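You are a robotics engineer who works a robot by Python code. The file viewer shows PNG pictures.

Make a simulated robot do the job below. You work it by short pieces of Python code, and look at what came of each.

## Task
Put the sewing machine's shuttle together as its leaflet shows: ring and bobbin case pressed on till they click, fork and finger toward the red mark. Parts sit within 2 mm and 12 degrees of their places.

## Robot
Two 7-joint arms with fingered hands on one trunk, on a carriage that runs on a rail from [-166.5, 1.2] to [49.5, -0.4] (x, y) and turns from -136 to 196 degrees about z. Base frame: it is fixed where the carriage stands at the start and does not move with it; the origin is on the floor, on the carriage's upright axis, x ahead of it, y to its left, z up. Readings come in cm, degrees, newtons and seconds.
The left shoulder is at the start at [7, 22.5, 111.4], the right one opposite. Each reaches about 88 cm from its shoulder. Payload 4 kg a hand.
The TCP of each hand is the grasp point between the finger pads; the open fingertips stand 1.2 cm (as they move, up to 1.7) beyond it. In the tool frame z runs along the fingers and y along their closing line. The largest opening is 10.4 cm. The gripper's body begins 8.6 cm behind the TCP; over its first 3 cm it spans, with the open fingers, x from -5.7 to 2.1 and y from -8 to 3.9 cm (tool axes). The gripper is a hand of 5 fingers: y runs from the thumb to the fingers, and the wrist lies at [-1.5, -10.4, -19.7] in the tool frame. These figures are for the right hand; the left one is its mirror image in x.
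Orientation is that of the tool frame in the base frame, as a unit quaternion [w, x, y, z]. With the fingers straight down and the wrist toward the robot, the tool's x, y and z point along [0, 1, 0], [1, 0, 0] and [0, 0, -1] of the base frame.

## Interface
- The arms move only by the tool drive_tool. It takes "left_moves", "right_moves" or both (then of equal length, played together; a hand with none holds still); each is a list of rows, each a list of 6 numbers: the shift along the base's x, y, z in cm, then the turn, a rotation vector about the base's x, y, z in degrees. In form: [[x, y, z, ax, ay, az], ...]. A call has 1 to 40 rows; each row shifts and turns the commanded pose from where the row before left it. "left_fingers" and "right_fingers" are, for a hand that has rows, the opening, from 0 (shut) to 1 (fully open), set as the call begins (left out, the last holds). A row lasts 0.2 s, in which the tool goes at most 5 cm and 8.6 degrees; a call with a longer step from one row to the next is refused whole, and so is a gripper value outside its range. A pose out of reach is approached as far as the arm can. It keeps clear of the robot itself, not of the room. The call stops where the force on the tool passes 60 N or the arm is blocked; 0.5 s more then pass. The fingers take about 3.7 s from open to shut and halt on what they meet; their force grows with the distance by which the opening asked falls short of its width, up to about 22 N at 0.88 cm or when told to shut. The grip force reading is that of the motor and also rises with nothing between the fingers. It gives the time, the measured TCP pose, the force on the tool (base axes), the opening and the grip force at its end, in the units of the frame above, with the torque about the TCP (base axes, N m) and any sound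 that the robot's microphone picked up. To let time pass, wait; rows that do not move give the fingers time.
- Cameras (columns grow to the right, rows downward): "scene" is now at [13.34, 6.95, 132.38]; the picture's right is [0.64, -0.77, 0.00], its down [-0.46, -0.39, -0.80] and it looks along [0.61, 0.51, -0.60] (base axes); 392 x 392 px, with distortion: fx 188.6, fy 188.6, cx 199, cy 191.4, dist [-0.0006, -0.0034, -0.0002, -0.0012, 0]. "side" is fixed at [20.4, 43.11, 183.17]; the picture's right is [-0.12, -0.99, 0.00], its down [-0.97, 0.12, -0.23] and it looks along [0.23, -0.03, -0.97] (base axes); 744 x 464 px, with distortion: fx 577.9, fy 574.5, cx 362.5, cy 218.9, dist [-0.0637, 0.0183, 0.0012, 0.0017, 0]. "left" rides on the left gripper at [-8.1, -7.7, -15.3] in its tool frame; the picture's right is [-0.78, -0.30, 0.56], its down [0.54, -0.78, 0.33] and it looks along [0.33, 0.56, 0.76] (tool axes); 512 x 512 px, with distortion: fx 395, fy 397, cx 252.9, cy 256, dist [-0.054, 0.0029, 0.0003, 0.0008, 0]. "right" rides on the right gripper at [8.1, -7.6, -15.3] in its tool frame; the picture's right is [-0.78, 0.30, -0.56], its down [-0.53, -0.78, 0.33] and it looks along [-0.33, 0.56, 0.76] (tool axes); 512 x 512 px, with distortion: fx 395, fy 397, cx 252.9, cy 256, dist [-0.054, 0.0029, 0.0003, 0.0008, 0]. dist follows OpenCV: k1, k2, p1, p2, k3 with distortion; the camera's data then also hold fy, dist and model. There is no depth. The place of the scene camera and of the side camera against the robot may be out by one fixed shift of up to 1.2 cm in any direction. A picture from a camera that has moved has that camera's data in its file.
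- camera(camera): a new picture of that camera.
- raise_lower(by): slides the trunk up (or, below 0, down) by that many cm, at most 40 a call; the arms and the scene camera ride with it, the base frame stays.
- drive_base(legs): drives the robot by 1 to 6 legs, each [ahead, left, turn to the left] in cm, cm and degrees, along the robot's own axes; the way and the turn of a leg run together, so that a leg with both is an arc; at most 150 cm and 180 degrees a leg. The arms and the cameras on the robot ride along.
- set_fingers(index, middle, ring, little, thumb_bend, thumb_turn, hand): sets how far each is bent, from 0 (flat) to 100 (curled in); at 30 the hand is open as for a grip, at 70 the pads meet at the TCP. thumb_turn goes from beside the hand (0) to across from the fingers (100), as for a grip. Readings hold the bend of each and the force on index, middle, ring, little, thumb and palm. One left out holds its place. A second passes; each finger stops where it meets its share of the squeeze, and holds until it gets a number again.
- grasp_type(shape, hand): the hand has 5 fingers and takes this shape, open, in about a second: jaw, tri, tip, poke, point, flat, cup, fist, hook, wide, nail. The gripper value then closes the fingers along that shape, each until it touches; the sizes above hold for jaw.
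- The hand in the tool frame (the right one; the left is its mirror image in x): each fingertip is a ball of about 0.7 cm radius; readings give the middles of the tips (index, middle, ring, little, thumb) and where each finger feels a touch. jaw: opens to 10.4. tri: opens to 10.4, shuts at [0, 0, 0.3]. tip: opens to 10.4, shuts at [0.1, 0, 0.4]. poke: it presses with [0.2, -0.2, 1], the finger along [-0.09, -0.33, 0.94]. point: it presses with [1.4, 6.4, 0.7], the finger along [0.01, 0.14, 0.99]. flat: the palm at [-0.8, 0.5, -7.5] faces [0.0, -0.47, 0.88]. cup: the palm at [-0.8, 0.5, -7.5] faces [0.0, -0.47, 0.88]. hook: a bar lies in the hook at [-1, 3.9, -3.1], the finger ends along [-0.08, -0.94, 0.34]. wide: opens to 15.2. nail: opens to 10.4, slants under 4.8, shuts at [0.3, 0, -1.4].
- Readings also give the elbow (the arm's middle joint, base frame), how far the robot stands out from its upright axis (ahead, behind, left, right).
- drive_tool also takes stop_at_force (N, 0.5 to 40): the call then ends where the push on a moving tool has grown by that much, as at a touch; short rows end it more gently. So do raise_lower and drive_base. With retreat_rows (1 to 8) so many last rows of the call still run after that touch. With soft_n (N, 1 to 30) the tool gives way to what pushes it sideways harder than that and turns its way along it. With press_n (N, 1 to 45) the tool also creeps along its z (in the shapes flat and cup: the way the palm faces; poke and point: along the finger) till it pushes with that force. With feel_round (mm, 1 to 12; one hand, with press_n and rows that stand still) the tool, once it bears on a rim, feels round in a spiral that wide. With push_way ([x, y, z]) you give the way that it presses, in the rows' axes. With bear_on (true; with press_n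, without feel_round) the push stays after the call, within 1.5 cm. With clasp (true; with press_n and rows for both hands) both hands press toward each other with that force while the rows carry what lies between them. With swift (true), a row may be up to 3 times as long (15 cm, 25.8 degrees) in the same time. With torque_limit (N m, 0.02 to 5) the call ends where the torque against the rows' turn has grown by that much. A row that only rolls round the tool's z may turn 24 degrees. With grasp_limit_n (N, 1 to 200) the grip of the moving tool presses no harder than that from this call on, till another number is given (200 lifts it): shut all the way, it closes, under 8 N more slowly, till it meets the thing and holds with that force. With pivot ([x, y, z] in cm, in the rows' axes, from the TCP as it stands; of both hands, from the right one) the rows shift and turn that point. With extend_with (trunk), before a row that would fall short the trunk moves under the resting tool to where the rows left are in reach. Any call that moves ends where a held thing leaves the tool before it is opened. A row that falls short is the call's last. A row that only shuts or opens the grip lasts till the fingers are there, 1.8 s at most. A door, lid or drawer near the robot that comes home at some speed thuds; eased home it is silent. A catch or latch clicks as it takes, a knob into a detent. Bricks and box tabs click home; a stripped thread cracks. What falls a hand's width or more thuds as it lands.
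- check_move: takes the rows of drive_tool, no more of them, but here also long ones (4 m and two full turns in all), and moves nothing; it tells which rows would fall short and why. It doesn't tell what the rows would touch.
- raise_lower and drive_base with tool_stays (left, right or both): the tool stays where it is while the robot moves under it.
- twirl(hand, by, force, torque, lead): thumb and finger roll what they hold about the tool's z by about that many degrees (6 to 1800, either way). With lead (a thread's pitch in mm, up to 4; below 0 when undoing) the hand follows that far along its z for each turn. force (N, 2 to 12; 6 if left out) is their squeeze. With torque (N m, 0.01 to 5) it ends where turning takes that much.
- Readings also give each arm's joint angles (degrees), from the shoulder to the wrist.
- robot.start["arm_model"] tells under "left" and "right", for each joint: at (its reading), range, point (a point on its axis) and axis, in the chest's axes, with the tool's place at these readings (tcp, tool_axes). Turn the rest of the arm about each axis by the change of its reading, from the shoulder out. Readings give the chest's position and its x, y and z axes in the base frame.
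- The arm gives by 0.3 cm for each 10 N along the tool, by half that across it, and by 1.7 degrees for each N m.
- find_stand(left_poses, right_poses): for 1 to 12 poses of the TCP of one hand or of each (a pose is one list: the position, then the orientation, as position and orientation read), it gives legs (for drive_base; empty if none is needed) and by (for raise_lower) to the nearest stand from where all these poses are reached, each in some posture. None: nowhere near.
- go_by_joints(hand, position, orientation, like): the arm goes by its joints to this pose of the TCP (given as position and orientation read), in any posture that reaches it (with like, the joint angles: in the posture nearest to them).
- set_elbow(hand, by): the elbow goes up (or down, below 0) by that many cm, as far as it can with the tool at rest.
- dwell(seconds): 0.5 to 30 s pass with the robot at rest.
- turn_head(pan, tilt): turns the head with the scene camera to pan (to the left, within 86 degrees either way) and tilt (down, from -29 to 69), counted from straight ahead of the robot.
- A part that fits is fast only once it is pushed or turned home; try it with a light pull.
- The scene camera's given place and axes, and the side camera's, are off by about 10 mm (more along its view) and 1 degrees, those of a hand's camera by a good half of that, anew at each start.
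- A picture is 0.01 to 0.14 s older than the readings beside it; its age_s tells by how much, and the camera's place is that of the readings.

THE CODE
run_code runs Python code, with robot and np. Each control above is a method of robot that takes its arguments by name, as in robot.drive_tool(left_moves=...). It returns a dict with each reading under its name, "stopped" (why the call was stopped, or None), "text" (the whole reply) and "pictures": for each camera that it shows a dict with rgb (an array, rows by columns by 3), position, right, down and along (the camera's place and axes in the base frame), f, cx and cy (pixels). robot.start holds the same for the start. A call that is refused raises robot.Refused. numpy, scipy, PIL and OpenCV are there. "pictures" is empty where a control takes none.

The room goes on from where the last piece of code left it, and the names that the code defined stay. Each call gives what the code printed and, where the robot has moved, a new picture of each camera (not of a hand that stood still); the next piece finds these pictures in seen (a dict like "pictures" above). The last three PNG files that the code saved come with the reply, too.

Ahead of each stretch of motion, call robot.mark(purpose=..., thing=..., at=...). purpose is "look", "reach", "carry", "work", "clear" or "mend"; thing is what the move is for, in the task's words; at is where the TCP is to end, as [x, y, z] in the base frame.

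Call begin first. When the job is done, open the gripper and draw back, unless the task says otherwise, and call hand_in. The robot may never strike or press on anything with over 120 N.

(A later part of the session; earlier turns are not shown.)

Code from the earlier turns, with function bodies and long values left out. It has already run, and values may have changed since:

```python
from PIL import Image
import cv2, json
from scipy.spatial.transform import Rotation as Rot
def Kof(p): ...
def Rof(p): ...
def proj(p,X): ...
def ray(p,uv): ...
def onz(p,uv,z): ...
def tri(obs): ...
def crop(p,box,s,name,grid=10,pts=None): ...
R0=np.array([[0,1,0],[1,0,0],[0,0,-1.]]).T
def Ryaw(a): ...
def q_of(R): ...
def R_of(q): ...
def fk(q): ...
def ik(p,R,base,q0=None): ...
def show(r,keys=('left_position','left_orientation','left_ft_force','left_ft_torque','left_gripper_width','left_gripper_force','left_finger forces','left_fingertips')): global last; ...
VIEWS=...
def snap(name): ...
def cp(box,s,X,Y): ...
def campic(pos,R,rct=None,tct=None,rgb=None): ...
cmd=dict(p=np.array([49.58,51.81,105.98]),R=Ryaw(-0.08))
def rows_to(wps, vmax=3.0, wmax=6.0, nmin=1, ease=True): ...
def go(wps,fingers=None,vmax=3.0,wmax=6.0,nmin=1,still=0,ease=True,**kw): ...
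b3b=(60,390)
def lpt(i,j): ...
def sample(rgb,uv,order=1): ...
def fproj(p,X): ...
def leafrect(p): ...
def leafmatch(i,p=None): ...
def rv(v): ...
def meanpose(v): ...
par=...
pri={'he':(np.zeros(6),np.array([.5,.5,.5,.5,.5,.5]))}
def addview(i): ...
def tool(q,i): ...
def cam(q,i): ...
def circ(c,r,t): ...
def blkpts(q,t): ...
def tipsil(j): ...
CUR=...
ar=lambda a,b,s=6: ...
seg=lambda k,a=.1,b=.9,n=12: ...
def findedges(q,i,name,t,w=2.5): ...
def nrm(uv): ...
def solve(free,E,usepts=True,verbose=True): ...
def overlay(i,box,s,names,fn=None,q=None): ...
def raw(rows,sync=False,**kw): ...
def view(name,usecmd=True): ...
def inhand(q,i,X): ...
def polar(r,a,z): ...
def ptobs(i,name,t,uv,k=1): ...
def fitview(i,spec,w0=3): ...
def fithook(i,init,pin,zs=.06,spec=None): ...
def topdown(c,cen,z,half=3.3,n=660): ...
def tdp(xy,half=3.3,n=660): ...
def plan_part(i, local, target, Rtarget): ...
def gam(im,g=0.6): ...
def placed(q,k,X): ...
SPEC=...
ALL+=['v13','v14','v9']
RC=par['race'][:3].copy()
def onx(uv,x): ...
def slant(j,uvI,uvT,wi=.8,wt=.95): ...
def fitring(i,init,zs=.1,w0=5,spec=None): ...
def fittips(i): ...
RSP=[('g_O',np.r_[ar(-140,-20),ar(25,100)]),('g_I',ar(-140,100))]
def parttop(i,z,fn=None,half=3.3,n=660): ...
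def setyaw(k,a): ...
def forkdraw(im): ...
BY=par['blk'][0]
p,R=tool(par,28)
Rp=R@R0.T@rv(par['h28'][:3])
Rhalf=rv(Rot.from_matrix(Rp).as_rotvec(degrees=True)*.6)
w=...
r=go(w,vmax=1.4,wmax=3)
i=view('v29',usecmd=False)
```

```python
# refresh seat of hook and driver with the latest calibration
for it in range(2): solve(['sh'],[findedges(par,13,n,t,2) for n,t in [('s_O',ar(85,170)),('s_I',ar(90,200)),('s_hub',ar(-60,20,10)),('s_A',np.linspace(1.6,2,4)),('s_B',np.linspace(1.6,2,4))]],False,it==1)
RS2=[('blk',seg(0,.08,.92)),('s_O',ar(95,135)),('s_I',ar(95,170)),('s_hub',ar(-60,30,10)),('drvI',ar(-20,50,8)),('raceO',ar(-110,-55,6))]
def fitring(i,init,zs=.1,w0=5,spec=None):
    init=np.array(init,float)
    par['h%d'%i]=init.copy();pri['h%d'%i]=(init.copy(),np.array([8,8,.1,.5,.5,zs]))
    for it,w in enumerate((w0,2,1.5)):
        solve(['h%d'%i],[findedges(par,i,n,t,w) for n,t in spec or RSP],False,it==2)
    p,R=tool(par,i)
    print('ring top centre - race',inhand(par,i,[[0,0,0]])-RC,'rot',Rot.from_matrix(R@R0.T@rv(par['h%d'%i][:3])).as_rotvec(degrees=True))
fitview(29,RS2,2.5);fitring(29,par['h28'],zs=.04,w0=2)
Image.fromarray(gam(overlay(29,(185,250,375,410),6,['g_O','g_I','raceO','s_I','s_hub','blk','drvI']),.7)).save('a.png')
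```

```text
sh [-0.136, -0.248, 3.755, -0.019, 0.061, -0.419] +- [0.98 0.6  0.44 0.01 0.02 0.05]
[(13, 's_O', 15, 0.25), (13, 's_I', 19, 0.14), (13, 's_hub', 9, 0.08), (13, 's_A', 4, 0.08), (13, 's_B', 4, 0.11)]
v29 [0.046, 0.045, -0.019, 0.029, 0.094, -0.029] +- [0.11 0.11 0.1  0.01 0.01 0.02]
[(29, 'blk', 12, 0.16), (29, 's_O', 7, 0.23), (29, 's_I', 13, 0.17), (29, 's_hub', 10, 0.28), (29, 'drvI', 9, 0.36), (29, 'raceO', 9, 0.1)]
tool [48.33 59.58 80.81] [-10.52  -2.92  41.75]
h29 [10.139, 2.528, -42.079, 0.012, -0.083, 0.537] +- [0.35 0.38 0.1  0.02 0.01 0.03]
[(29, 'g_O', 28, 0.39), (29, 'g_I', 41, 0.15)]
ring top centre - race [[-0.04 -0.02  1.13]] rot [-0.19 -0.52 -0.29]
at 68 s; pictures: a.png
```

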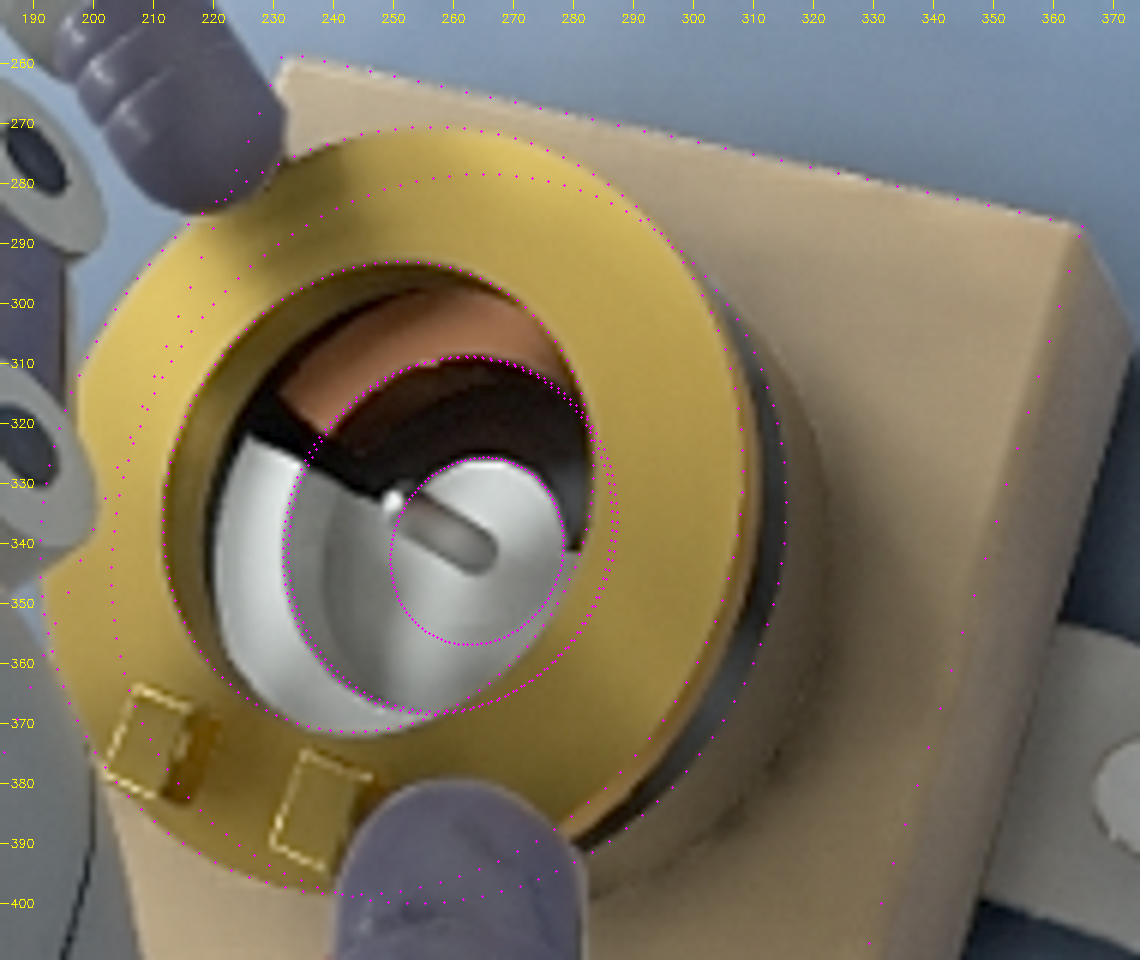

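```python
r=raw([[0.02,0,-.15]]+[[0,0,-.1]]*7+[[0,0,0]]*2,stop_at_force=5,sync=True)
i=view('v30',usecmd=False)
RS2=[('blk',seg(0,.08,.92)),('s_I',ar(95,170)),('s_hub',ar(-60,30,10)),('drvI',ar(-20,50,8))]
fitview(i,RS2,3);fitring(i,par['h29'],zs=.05,w0=3)
Image.fromarray(gam(overlay(i,(185,250,375,410),6,['g_O','g_I','raceO','s_hub','blk']),.7)).save('a.png')
```

```text
clock: 69.9
left_position: [48.41, 59.75, 80.05]
left_orientation: [0.082, 0.406, 0.909, -0.046]
left_ft_force: [0.6, -0.2, 1.3]
left_mean force: [-0.2, -0.66, 1.04]
left_ft_torque: [0.04, -0.02, -0.03]
left_gripper_width: 5.02
left_gripper_force: 10.1
left_shape: nail
left_bend: [59.0, 100.0, 100.0, 100.0, 38.0, 100.0]
left_finger forces: [8.5, 0.0, 0.0, 0.0, 8.5, 0.1]
left_fingertips: [[-0.09, 3.09, -1.31], [0.85, -0.29, -5.84], [2.51, -0.33, -6.54], [3.73, -0.65, -7.02], [-0.02, -3.32, -1.31]]
left_touch: [[0.4, 2.81, -0.56], -, -, -, [0.32, -2.75, -0.37]]
left_joint angles: [-44.1, 45.7, 52.4, 113.5, 51.9, -64.5, 33.7]
left_elbow: [7.21, 47.87, 94.58]
left joints allow a turn about the tool's z of: [190.0, -130.0]
robot x, y, heading: [14.85, -0.24, -0.2]
chest position: [14.98, -0.11, 111.47]
cmd [48.34 59.63 80.07] err [ 0.07  0.12 -0.02] [-0.35 -0.1   0.08] stopped None
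view 30 cam-derived tcp [48.44 59.69 80.13]
v30 [-0.003, 0.018, -0.031, -0.017, -0.072, -0.118] +- [0.12 0.11 0.1  0.01 0.02 0.03]
[(30, 'blk', 12, 0.15), (30, 's_I', 13, 0.33), (30, 's_hub', 10, 0.2), (30, 'drvI', 8, 0.61)]
tool [48.41 59.65 79.97] [-10.52  -2.9   41.79]
h30 [10.38, 3.079, -42.079, 0.048, -0.01, 0.53] +- [0.36 0.4  0.1  0.02 0.02 0.04]
[(30, 'g_O', 30, 0.55), (30, 'g_I', 41, 0.29)]
ring top centre - race [[0.02 0.13 0.28]] rot [-0.17  0.09 -0.31]
at 70 s; pictures: scene, left, side, a.png
```

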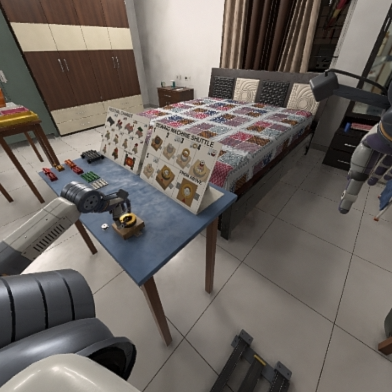

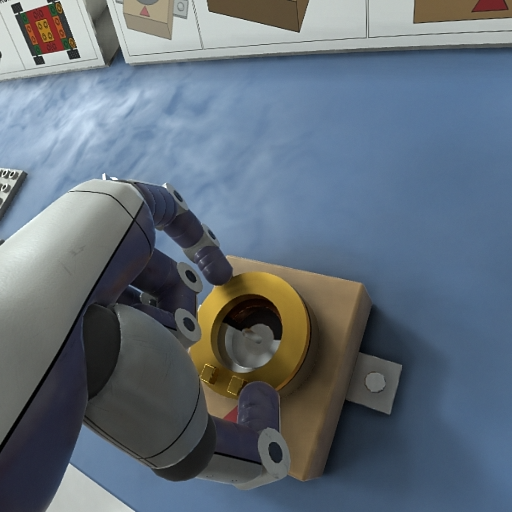

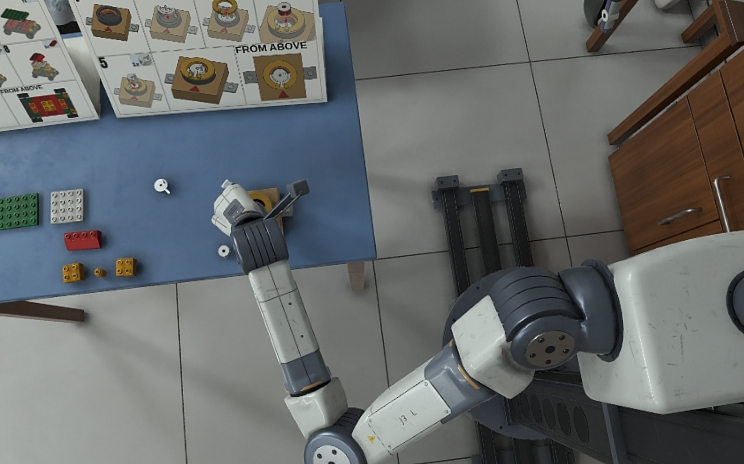

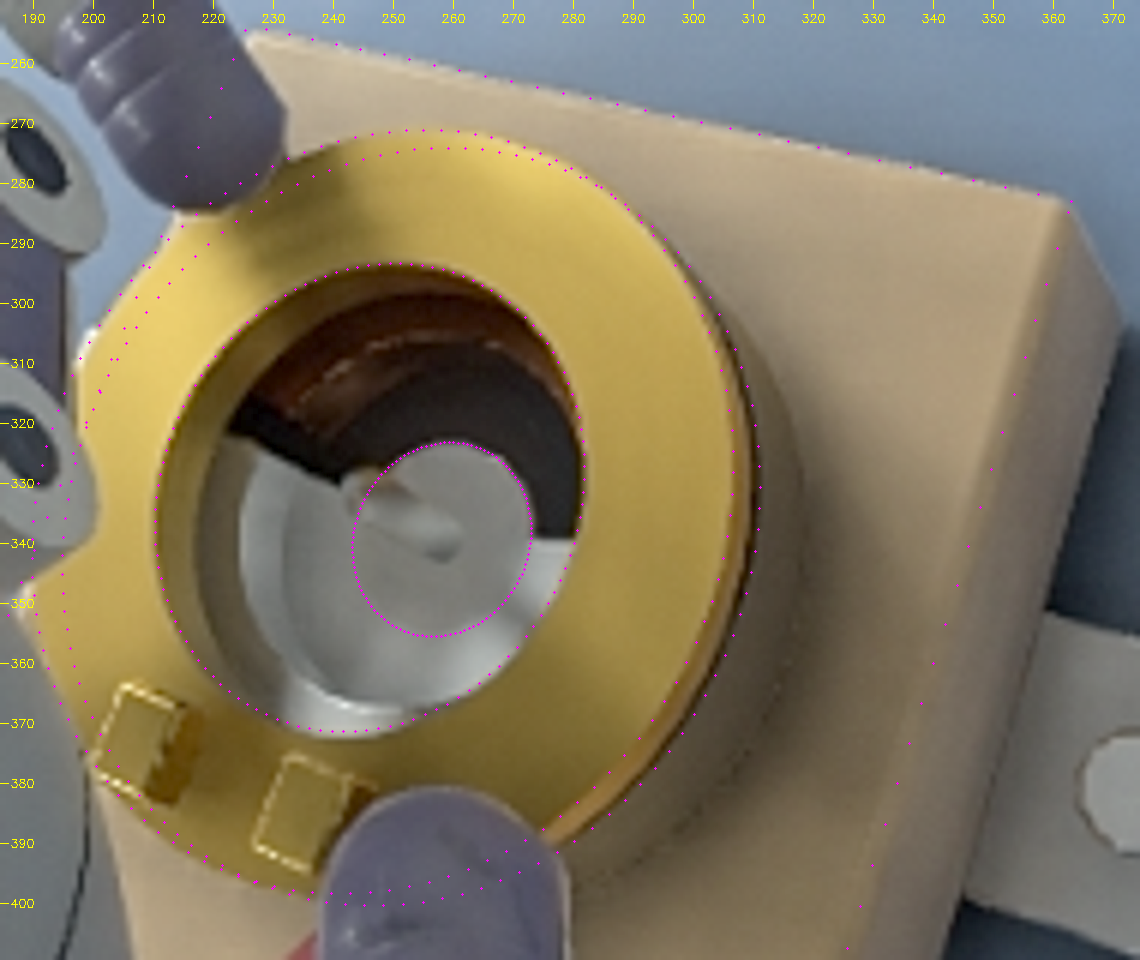

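```python
robot.mark(purpose='work',thing='ring',at=[48.35,59.58,79.8])
r=raw([[0,-.07,0]]+[[0,0,0]]*4,press_n=10,push_way=[0,0,-1],sync=True)
i=view('v31',usecmd=False)
fitview(i,RS2,3);fitring(i,par['h30'],zs=.1,w0=3)
Image.fromarray(gam(overlay(i,(185,250,375,410),6,['g_O','g_I','raceO','s_hub','blk']),.7)).save('a.png')
```

```text
clock: 71.1
left_position: [48.39, 59.56, 79.92]
left_orientation: [0.082, 0.407, 0.909, -0.042]
left_ft_force: [-1.7, -0.1, 8.9]
left_mean force: [0.49, 0.94, 6.75]
left_ft_torque: [0.05, 0.0, 0.02]
left_gripper_width: 4.95
left_gripper_force: 10.3
left_shape: nail
left_bend: [59.0, 100.0, 100.0, 100.0, 38.0, 100.0]
left_finger forces: [9.3, 0.1, 0.0, 0.0, 10.0, 0.0]
left_fingertips: [[-0.09, 3.17, -1.28], [0.85, -0.29, -5.84], [2.51, -0.33, -6.54], [3.73, -0.65, -7.02], [0.02, -3.17, -1.2]]
left_touch: [[0.4, 2.86, -0.66], -, -, -, [0.36, -2.78, -0.51]]
left_joint angles: [-44.0, 45.4, 51.9, 113.5, 51.3, -63.9, 33.7]
left_elbow: [6.93, 47.73, 94.42]
left joints allow a turn about the tool's z of: [190.0, -140.0]
robot x, y, heading: [14.85, -0.24, -0.2]
chest position: [14.77, -0.25, 111.55]
heard: snap
cmd [48.34 59.56 80.05] err [ 0.05  0.   -0.13] [ 0.08 -0.29  0.01] stopped None
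view 31 cam-derived tcp [48.35 59.47 79.85]
v31 [0.009, 0.045, -0.037, 0.069, 0.078, -0.087] +- [0.12 0.11 0.1  0.01 0.02 0.03]
[(31, 'blk', 12, 0.35), (31, 's_I', 13, 0.51), (31, 's_hub', 10, 0.3), (31, 'drvI', 8, 0.51)]
tool [48.44 59.59 79.8 ] [-10.25  -3.29  41.69]
h31 [11.095, 2.751, -42.079, 0.104, 0.008, 0.576] +- [0.42 0.44 0.1  0.03 0.02 0.05]
[(31, 'g_O', 29, 0.19), (31, 'g_I', 40, 0.32)]
ring top centre - race [[0.07 0.13 0.14]] rot [ 0.98 -0.23 -0.33]
at 71 s; pictures: scene, side, a.png
```

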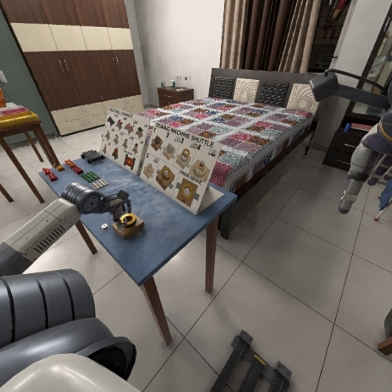

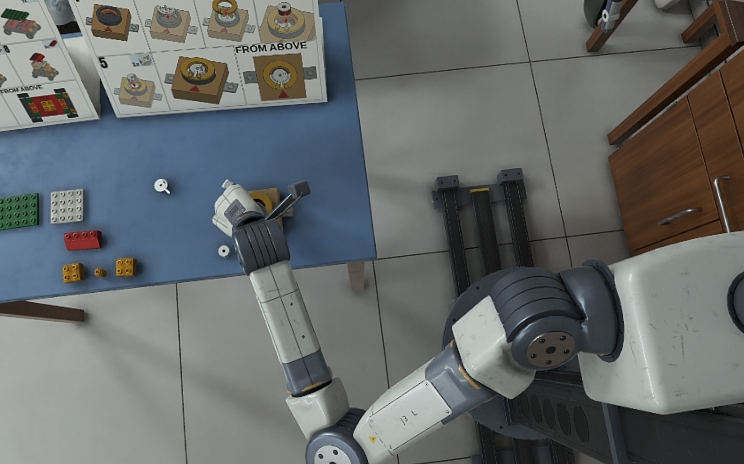

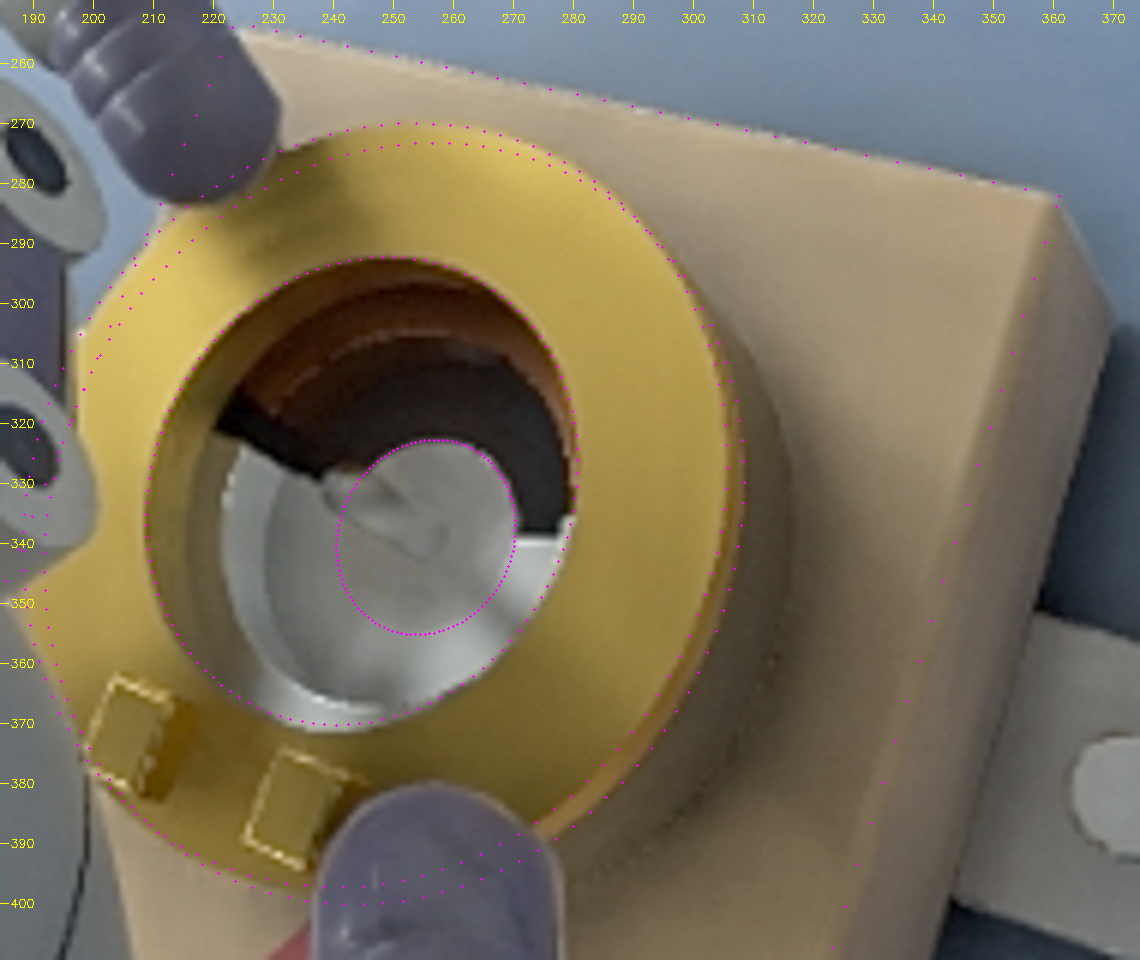

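```python
r=raw([[0,0,.12]]*4+[[0,0,0]]*3,sync=True)
i=view('v32',usecmd=False)
fitview(i,RS2,3);h=par['h31'].copy();h[5]=.66;fitring(i,h,zs=.05,w0=3)
```

```text
clock: 72.6
left_position: [48.36, 59.55, 79.95]
left_orientation: [0.082, 0.408, 0.909, -0.043]
left_ft_force: [1.9, 2.4, 2.3]
left_mean force: [0.59, 1.27, 2.14]
left_ft_torque: [0.15, -0.11, -0.03]
left_gripper_width: 4.98
left_gripper_force: 9.9
left_shape: nail
left_bend: [59.0, 100.0, 100.0, 100.0, 38.0, 100.0]
left_finger forces: [9.6, 0.0, 0.1, 0.0, 7.5, 0.0]
left_fingertips: [[-0.09, 3.17, -1.28], [0.85, -0.29, -5.84], [2.51, -0.33, -6.54], [3.73, -0.65, -7.02], [0.02, -3.17, -1.2]]
left_touch: [[0.38, 2.77, -0.72], -, -, -, [0.41, -2.77, -0.49]]
left_joint angles: [-44.0, 45.3, 52.2, 113.7, 51.4, -64.2, 33.6]
left_elbow: [6.93, 47.73, 94.42]
left joints allow a turn about the tool's z of: [190.0, -130.0]
robot x, y, heading: [14.86, -0.24, -0.2]
chest position: [14.82, -0.06, 111.55]
cmd [48.34 59.56 80.4 ] err [ 0.02 -0.01 -0.45] [-0.02 -0.25 -0.1 ] stopped None
view 32 cam-derived tcp [48.32 59.46 79.87]
v32 [0.006, 0.058, -0.025, 0.069, 0.083, -0.093] +- [0.12 0.11 0.1  0.01 0.02 0.03]
[(32, 'blk', 12, 0.21), (32, 's_I', 12, 0.31), (32, 's_hub', 10, 0.23), (32, 'drvI', 9, 0.49)]
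tool [48.41 59.59 79.82] [-10.31  -3.18  41.64]
h32 [10.807, 3.166, -42.079, 0.079, -0.039, 0.645] +- [0.36 0.38 0.1  0.02 0.02 0.04]
[(32, 'g_O', 29, 0.23), (32, 'g_I', 41, 0.36)]
ring top centre - race [[0.05 0.08 0.24]] rot [ 0.48  0.12 -0.43]
at 73 s; pictures: scene, side
```

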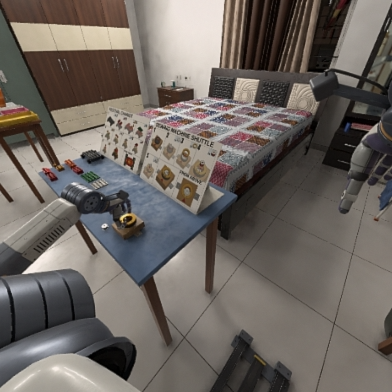

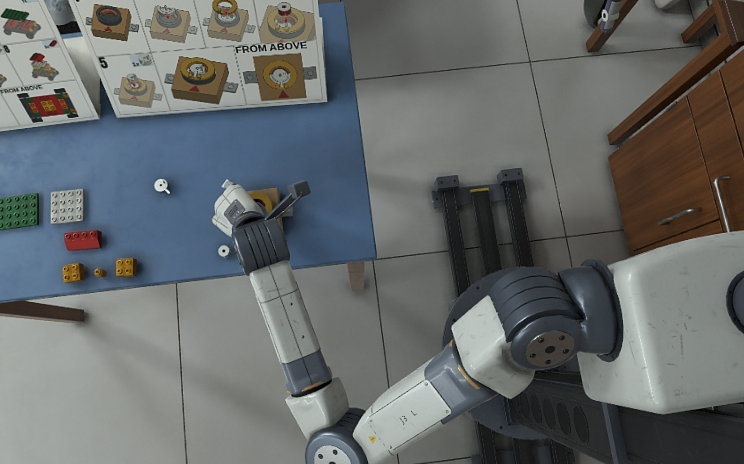

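```python
r=raw([[0,0,.12]]*4+[[0,0,0]]*3,sync=True,stop_at_force=6)
i=view('v33',usecmd=False)
fitview(i,RS2,3);fitring(i,par['h32'],zs=.08,w0=3)
```

```text
clock: 74.2
left_position: [48.34, 59.56, 80.12]
left_orientation: [0.08, 0.406, 0.909, -0.046]
left_ft_force: [-0.1, -0.1, -5.4]
left_mean force: [0.43, -0.22, -5.03]
left_ft_torque: [0.04, -0.04, -0.12]
left_gripper_width: 5.03
left_gripper_force: 10.0
left_shape: nail
left_bend: [58.0, 100.0, 100.0, 100.0, 38.0, 100.0]
left_finger forces: [7.4, 0.0, 0.0, 0.1, 7.5, 0.1]
left_fingertips: [[-0.15, 3.2, -1.2], [0.85, -0.29, -5.84], [2.51, -0.33, -6.54], [3.73, -0.65, -7.02], [-0.06, -3.26, -1.23]]
left_touch: [[0.36, 2.79, -0.53], -, -, -, [0.35, -2.79, -0.51]]
left_joint angles: [-44.0, 45.5, 52.5, 113.7, 51.9, -64.7, 33.5]
left_elbow: [6.95, 47.55, 94.29]
left joints allow a turn about the tool's z of: [190.0, -130.0]
robot x, y, heading: [14.85, -0.24, -0.2]
chest position: [14.97, -0.07, 111.56]
cmd [48.34 59.56 80.43] err [ 0.    0.   -0.31] [-0.25  0.11  0.07] stopped None
view 33 cam-derived tcp [48.31 59.52 80.07]
v33 [0.017, 0.023, -0.07, 0.05, 0.047, -0.095] +- [0.12 0.11 0.1  0.01 0.02 0.03]
[(33, 'blk', 12, 0.34), (33, 's_I', 13, 0.27), (33, 's_hub', 10, 0.35), (33, 'drvI', 8, 0.45)]
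tool [48.38 59.59 80.  ] [-10.42  -2.84  41.69]
h33 [10.374, 3.061, -42.079, 0.038, -0.084, 0.567] +- [0.43 0.44 0.1  0.03 0.02 0.05]
[(33, 'g_O', 27, 0.42), (33, 'g_I', 40, 0.45)]
ring top centre - race [[0.02 0.01 0.35]] rot [-0.1   0.16 -0.41]
at 74 s; pictures: scene, side
```

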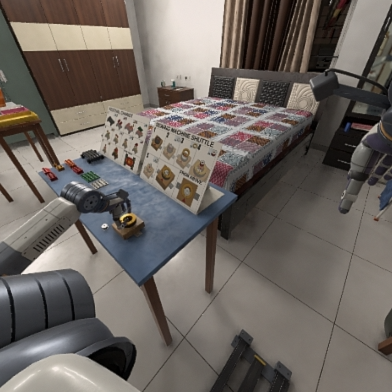

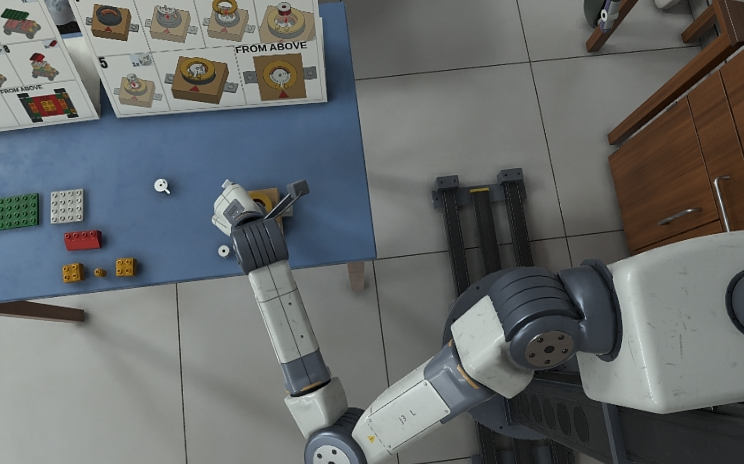

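```python
Xb,e=tri([(cam(par,0),(272.3,380.5)),(cam(par,3),cp(b3b,8,173,453)),(cam(par,7),(234.5,506.5))]);print(Xb,e)
Xc,e=tri([(cam(par,0),cp((165,230),10,200,942)),(cam(par,14),(146,505))]);print(Xc,e)
par['bob']=np.r_[Xb,1.05,.3,1.15]
CUR['bO']=lambda q,i,t,c:circ(q['bob'][:3],q['bob'][3],t);CUR['bI']=lambda q,i,t,c:circ(q['bob'][:3],q['bob'][4],t);CUR['bB']=lambda q,i,t,c:circ(q['bob'][:3]-[0,0,q['bob'][5]],q['bob'][3],t)
BS=[(0,'bO',ar(0,345,15)),(3,'bO',ar(-180,40,12)),(3,'bI',ar(0,330,30)),(7,'bO',ar(-70,70,10)),(13,'bO',ar(-60,60,10)),(8,'bO',ar(-50,50,10)),(3,'bB',ar(195,230,10))]
for it in range(2): solve(['bob'],[findedges(par,*s,2) for s in BS],False,it==1)
ims=[]
for j in (14,15,18,19):
    u=fproj(cam(par,j),Xc).astype(int);ims.append(crop(VIEWS[j]['pic'],(u[0]-28,470,u[0]+42,512),9,None))
Image.fromarray(np.vstack([np.hstack(ims[:2]),np.hstack(ims[2:])])).save('a.png')
for y in (10,25,42):
    print(y,robot.check_move(left_moves=rows_to([((48.3,59.6,84),cmd['R']),((41.7,66.6,83),Ryaw(y)),((41.7,66.6,77.3),Ryaw(y))]))['text'].split('\n')[0])
```

```text
[41.85 66.8  77.26] [array([ 0.1, -0.2]), array([ 0.2, -0.1]), array([-0.5,  0.5])]
[56.05 77.8  77.52] [array([-0.1, -0. ]), array([0.1, 0. ])]
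bob [41.846, 66.793, 77.265, 1.033, 0.252, 0.733] +- [0.01 0.01 0.01 0.   0.01 0.06]
[(0, 'bO', 24, 0.17), (3, 'bO', 19, 0.17), (3, 'bI', 12, 0.12), (7, 'bO', 15, 0.18), (13, 'bO', 13, 0.21), (8, 'bO', 11, 0.28), (3, 'bB', 4, 1.04)]
10 every row is in reach
25 every row is in reach
42 every row is in reach
at 74 s; pictures: scene, side, a.png
```

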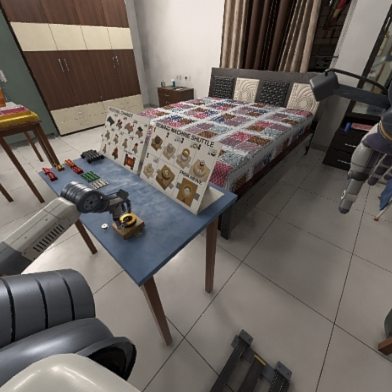

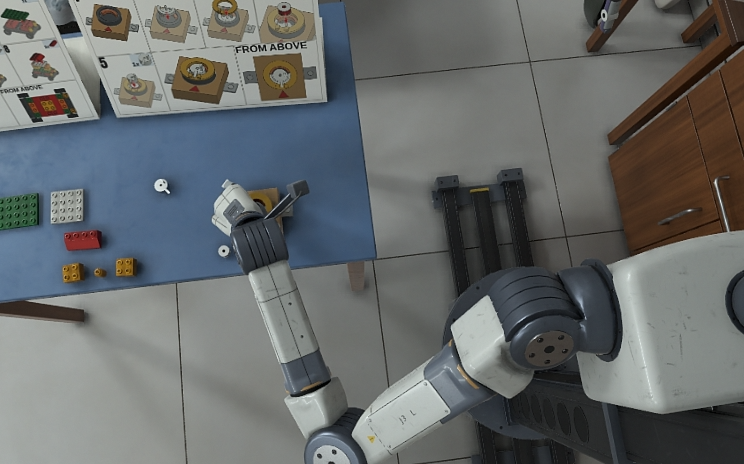

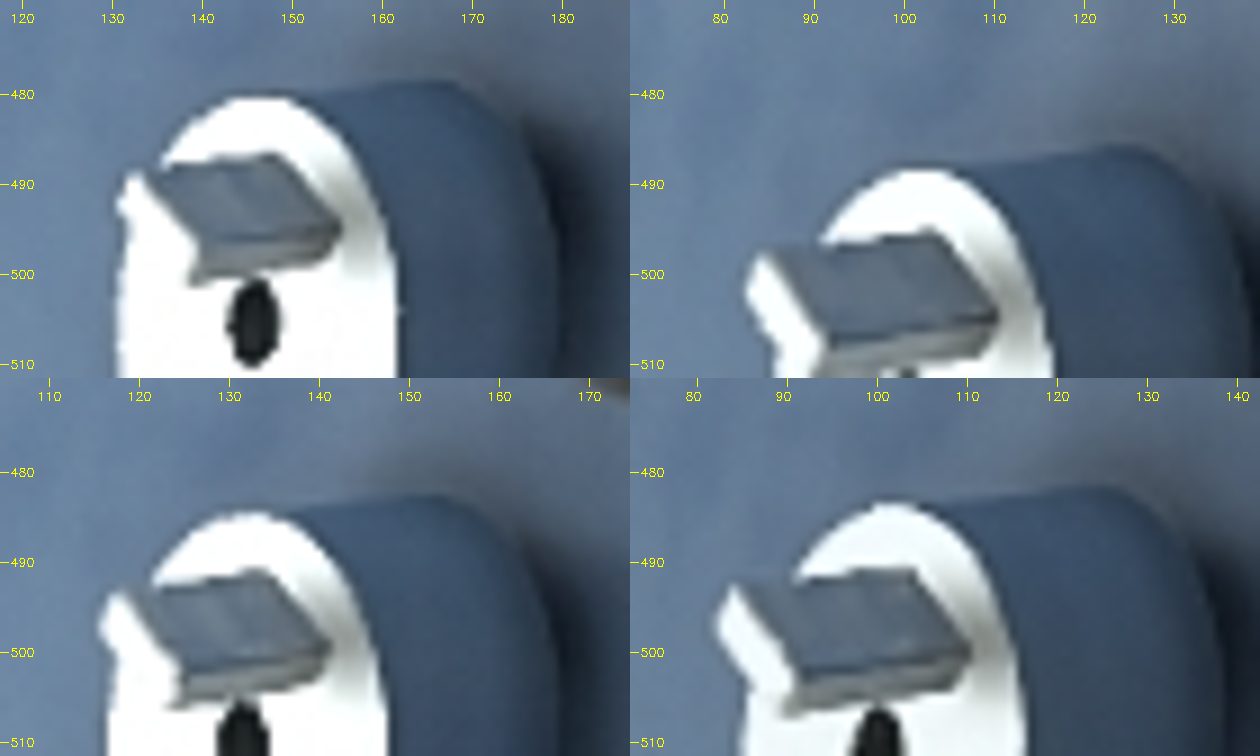

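```python
robot.mark(purpose='clear',thing='ring',at=[47.3,60.7,84.5])
r=raw([[0,0,0],[0,0,.2]],left_fingers=0.58)
cmd['p']=np.array(r['left_position'],float)
r=go([((48.3,59.7,82.5),cmd['R']),((47.3,60.7,84.5),Ryaw(36))],vmax=1.3,wmax=5)
r=robot.grasp_type(shape='tip',hand='left'); last=r
i=view('v34',usecmd=False)
crop(VIEWS[i]['pic'],(250,250,390,400),8,'a.png')
robot.mark(purpose='reach',thing='bobbin',at=[41.85,66.8,77.3])
r=go([((42.3,66.3,83.2),Ryaw(26)),((41.85,66.8,80.0),Ryaw(25))],fingers=0.31,vmax=1.3,wmax=5)
i=view('v35',usecmd=False)
overlay(i,(200,260,340,420),7,['bO','bI'],'b.png');
```

```text
clock: 76.5
left_position: [48.35, 59.63, 80.43]
left_orientation: [0.081, 0.405, 0.909, -0.045]
left_ft_force: [0.0, -0.1, 0.4]
left_ft_torque: [-0.01, 0.04, 0.03]
left_gripper_width: 6.03
left_gripper_force: 0.1
left_shape: nail
left_bend: [50.0, 94.0, 97.0, 97.0, 38.0, 100.0]
left_finger forces: [0.0, 0.1, 0.0, 0.0, 0.0, 0.1]
left_fingertips: [[0.02, 3.72, -0.48], [0.89, -0.33, -4.84], [2.5, -0.76, -5.84], [3.54, -0.89, -6.29], [0.03, -3.82, -0.54]]
left_joint angles: [-44.0, 45.8, 52.9, 113.8, 52.1, -65.3, 33.7]
left_elbow: [6.93, 47.66, 94.5]
left joints allow a turn about the tool's z of: [200.0, -130.0]
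robot x, y, heading: [14.85, -0.24, -0.2]
chest position: [14.94, -0.13, 111.54]
cmd [48.34 59.56 80.32] err [0.01 0.07 0.11] [-0.2  -0.04  0.19] stopped None
clock: 78.0
left_position: [47.35, 60.84, 84.68]
left_orientation: [0.002, 0.455, 0.891, -0.001]
left_ft_force: [0.9, 0.7, 0.7]
left_ft_torque: [0.0, -0.01, 0.04]
left_gripper_width: 6.04
left_gripper_force: 0.1
left_shape: nail
left_bend: [50.0, 93.0, 95.0, 96.0, 38.0, 100.0]
left_finger forces: [0.1, 0.0, 0.0, 0.0, 0.0, 0.0]
left_fingertips: [[0.02, 3.72, -0.48], [0.94, -0.42, -4.67], [2.52, -0.79, -5.58], [3.56, -0.81, -6.13], [0.04, -3.75, -0.54]]
left_joint angles: [-47.7, 50.2, 59.1, 117.2, 51.6, -71.9, 28.3]
left_elbow: [7.38, 49.41, 96.86]
left joints allow a turn about the tool's z of: [200.0, -170.0]
robot x, y, heading: [14.85, -0.24, -0.2]
chest position: [14.93, -0.13, 111.54]
cmd [47.3 60.7 84.5] err [0.05 0.14 0.18] [-0.21 -0.15 -0.1 ] stopped None
view 34 cam-derived tcp [47.3  60.7  84.46]
clock: 81.6
left_position: [41.91, 66.71, 80.12]
left_orientation: [0.001, 0.537, 0.844, -0.004]
left_ft_force: [-0.1, -0.7, 0.1]
left_ft_torque: [-0.02, -0.03, 0.0]
left_gripper_width: 3.03
left_gripper_force: 0.0
left_shape: tip
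left_bend: [57.0, 93.0, 95.0, 96.0, 58.0, 100.0]
left_finger forces: [0.1, 0.1, 0.0, 0.1, 0.0, 0.0]
left_fingertips: [[0.0, 2.36, 0.32], [0.94, -0.42, -4.67], [2.58, -0.71, -5.57], [3.56, -0.81, -6.13], [-0.03, -2.45, 0.32]]
left_joint angles: [-47.3, 42.7, 63.2, 103.5, 64.6, -64.6, -4.5]
left_elbow: [5.1, 46.9, 94.35]
left joints allow a turn about the tool's z of: [170.0, -160.0]
robot x, y, heading: [14.85, -0.24, -0.2]
chest position: [14.84, -0.14, 111.43]
cmd [41.85 66.8  80.  ] err [ 0.06 -0.09  0.12] [-0.45  0.15  0.07] stopped None
view 35 cam-derived tcp [41.86 66.59 80.17]
at 82 s; pictures: scene, left, side, a.png, b.png
```

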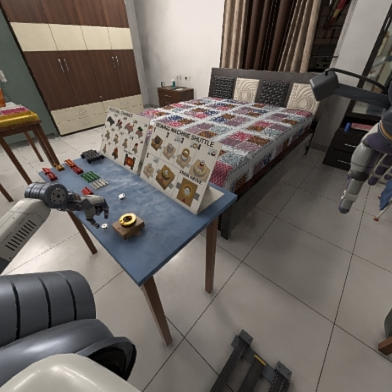

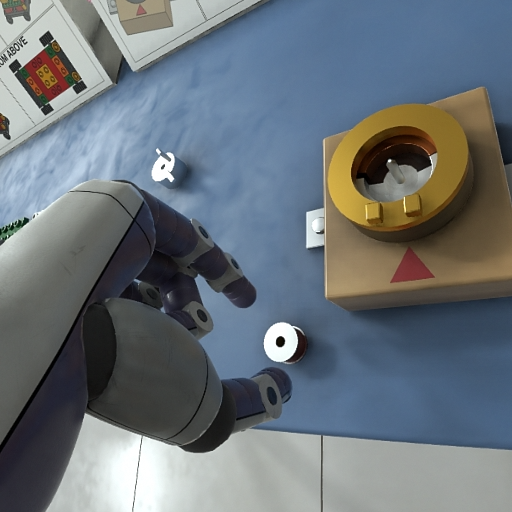

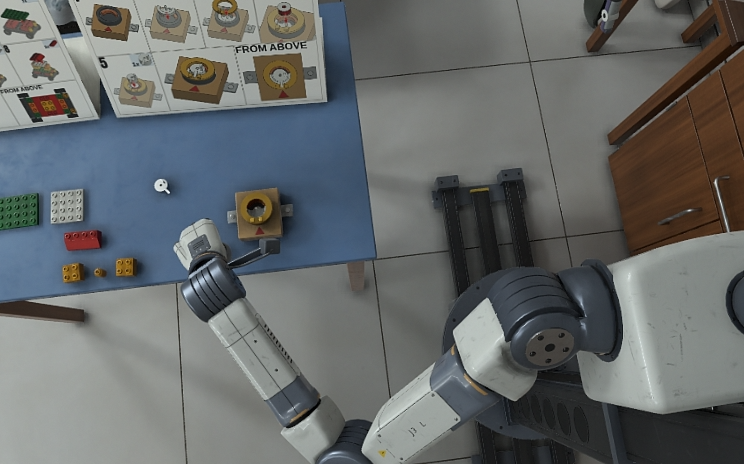

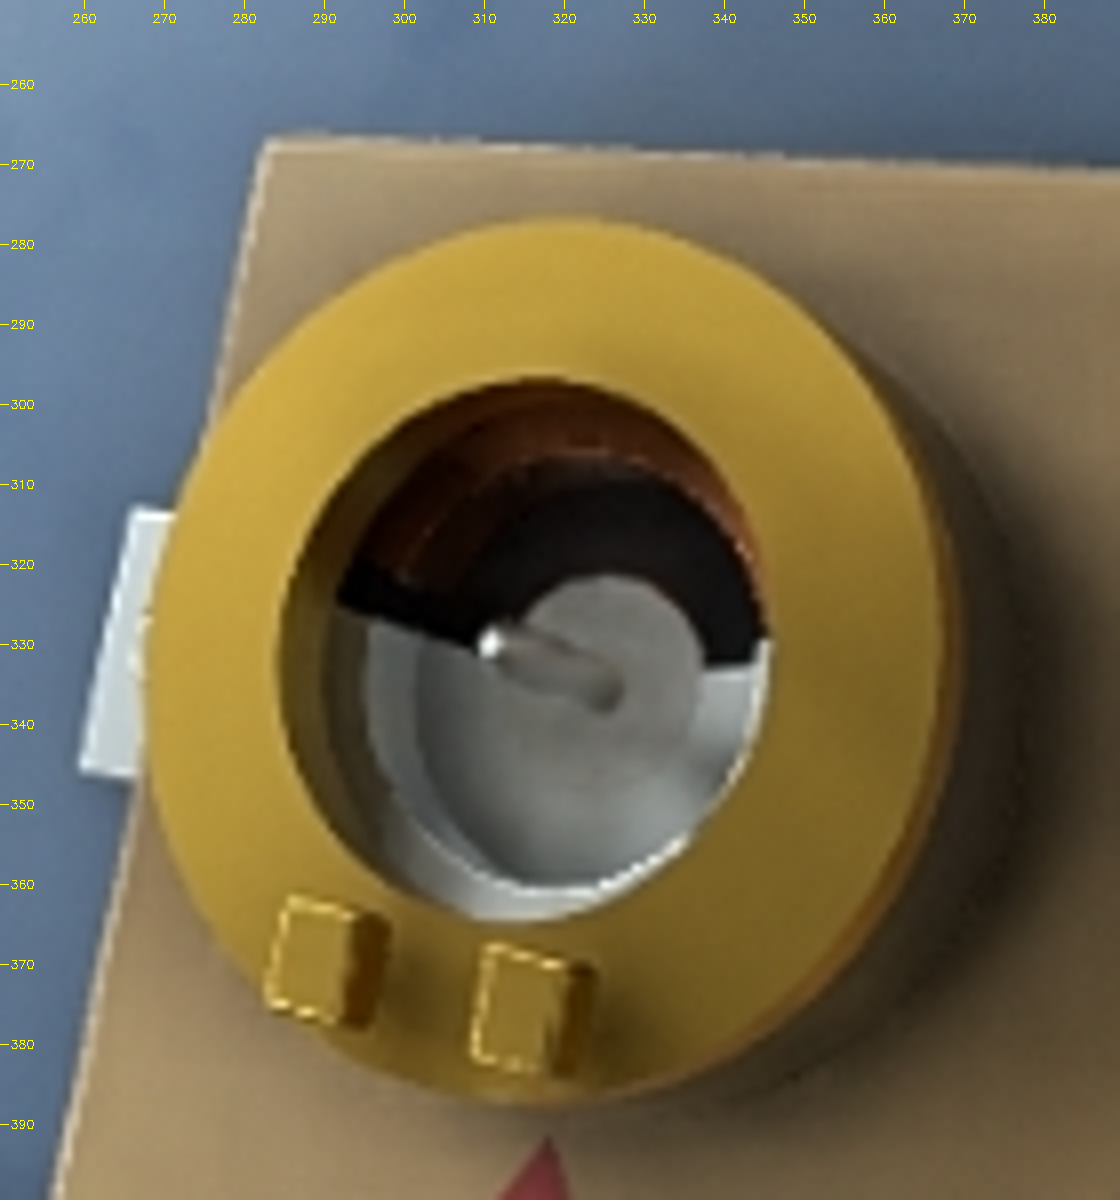

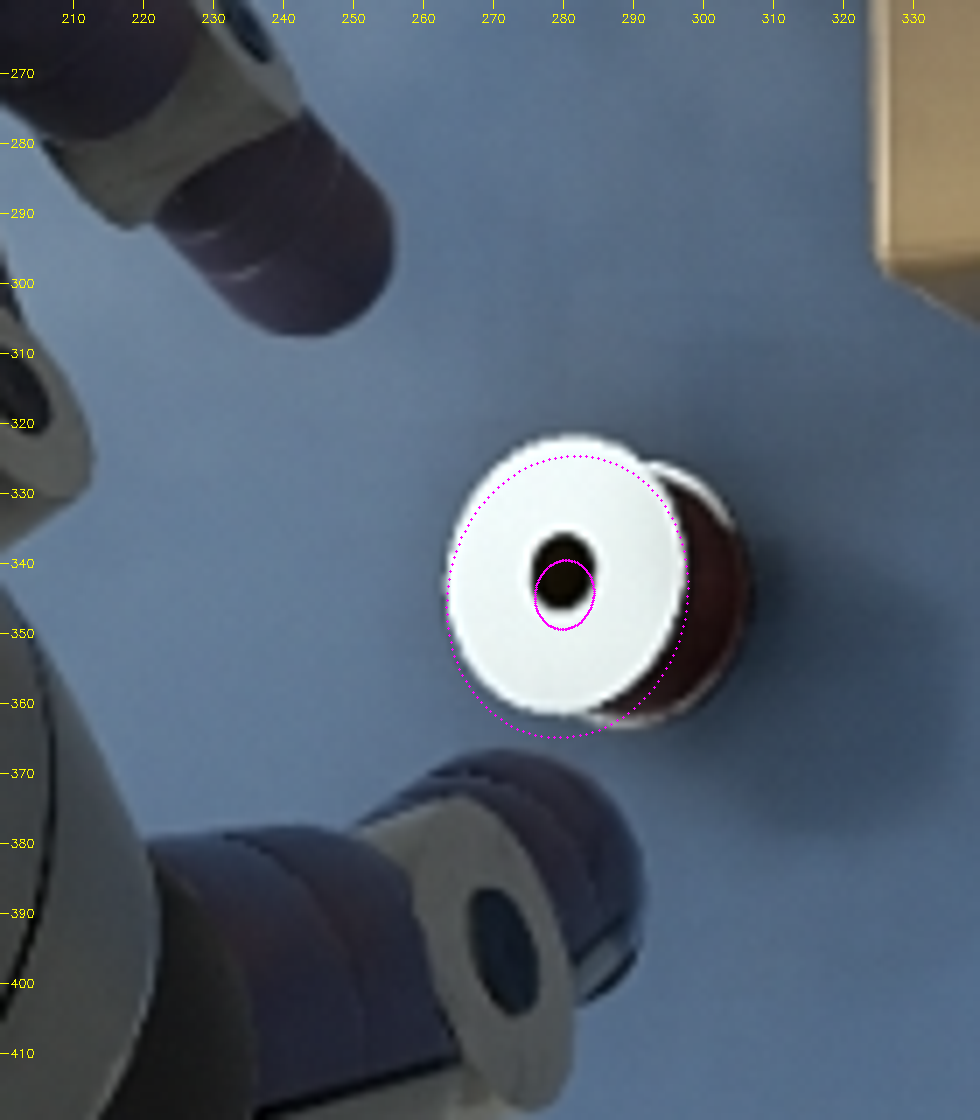

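```python
par['sr']=np.array([0,0,-.4,0,0,.32]);pri['sr']=(par['sr'].copy(),np.array([.3,.3,.01,.2,.2,.2]))
CUR['srO']=lambda q,i,t,c:placed(q,'sr',circ([0,0,0],q['ring'][3],t));CUR['srI']=lambda q,i,t,c:placed(q,'sr',circ([0,0,0],q['ring'][4],t))
print(leafmatch(34),leafmatch(35))
RS3=[('srO',np.r_[ar(-150,130)]),('srI',ar(-140,170,8))]
fitview(34,RS3+[('blk',seg(0,.08,.92))],4);fitview(35,RS3+[('blk',seg(1,.05,.3,4)),('bO',ar(0,350,10))],4)
pri['sh']=(np.array([0,0,3,0,0,-.42]),np.array([.5,.5,9,.3,.3,.05]))
SPEC+=[(34,n,t) for n,t in RS3+[('blk',np.r_[seg(0,.08,.92),seg(1,.05,.25,4),seg(1,.7,.9,4)])]]+[(35,n,t) for n,t in RS3+[('blk',np.r_[seg(1,.05,.25,4),seg(1,.7,.9,4),seg(0,.05,.3,4)]),('bO',ar(0,350,10)),('bI',ar(0,330,30))]]+BS[:-1]
SPEC+=[(34,'s_hub',ar(-70,30,10)),(34,'s_I',ar(95,190,8)),(35,'s_hub',ar(-60,-20,10))]
ALL+=['v34','v35','sr','bob','sh','v8'];pri['bob']=(np.array([41.85,66.8,77.27,1.03,.27,1.15]),np.array([1,1,1,1,1,.01]))
SPEC+=[(8,'raceO',ar(150,385,5)),(8,'blk',np.r_[seg(0,.1,.7),seg(1,.65,.95,6)])]
for it,w in enumerate((2.,1.5)):
    E=[findedges(par,*s,w=(w if s[0]>30 else 1.5)) for s in SPEC]
    o=solve(ALL,E,verbose=False)
for k in ('he','race','blk','hook','ring','sr','sh','bob','v34','v35'): print(k,par[k].round(3).tolist(),o['sd'][k])
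RC=par['race'][:3].copy()
p,R=tool(par,35);print(p,'bobbin top in tool',R.T@(par['bob'][:3]-p))
Image.fromarray(gam(overlay(35,(320,95,480,290),6,['srO','srI','s_hub',('s_pin',np.linspace(-.7,1.05,8)),'blk']),.7)).save('a.png')
Image.fromarray(gam(overlay(35,(255,312,315,372),14,['bO','bI','bB']),.6)).save('b.png')
crop(VIEWS[35]['pic'],(140,140,200,195),16,'c.png');
```

```text
0 0
v34 [-0.013, -0.005, -0.052, 0.008, -0.081, -0.047] +- [0.11 0.1  0.1  0.01 0.01 0.02]
[(34, 'srO', 44, 0.41), (34, 'srI', 38, 0.41), (34, 'blk', 12, 0.21)]
tool [47.33 60.69 84.5 ] [-0.13  0.14 35.92]
v35 [0.278, 0.15, -0.061, -0.142, 0.013, -0.084] +- [0.08 0.07 0.06 0.01 0.01 0.01]
[(35, 'srO', 47, 0.23), (35, 'srI', 38, 0.35), (35, 'blk', 4, 0.49), (35, 'bO', 35, 0.27)]
tool [41.74 66.66 80.06] [-0.04  0.33 25.05]
he [0.375, 0.183, -0.45, -0.05, 0.428, 0.291] [0.06 0.07 0.09 0.04 0.04 0.07]
race [48.393, 59.685, 80.176, 2.905, 2.232] [0.03 0.04 0.07 0.   0.01]
blk [-0.218, 78.747, 4.983, 3.95, 3.931] [0.11 0.07 0.01 0.01 0.01]
hook [51.263, 48.839, 76.896, 2.105, 1.452, 0.777, 76.206] [0.03 0.04 0.07 0.01 0.01 0.01 0.08]
ring [60.762, 66.768, 76.658, 2.906, 1.789] [0.04 0.04 0.07 0.01 0.  ]
sr [-0.148, -0.169, -0.4, -0.008, -0.001, 0.42] [0.16 0.17 0.01 0.01 0.01 0.02]
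sh [0.056, 0.244, 3.401, -0.044, 0.022, -0.327] [0.49 0.46 8.93 0.02 0.02 0.03]
bob [41.836, 66.86, 77.191, 1.027, 0.274, 1.15] [0.03 0.06 0.08 0.   0.01 0.01]
v34 [-0.018, 0.044, -0.046, 0.014, -0.03, 0.006] [0.11 0.1  0.1  0.03 0.03 0.03]
v35 [-0.009, 0.009, 0.011, -0.186, 0.028, -0.046] [0.09 0.1  0.08 0.02 0.03 0.03]
[41.7  66.68 80.1 ] bobbin top in tool [0.12 0.22 2.91]
at 82 s; pictures: a.png, b.png, c.png
```

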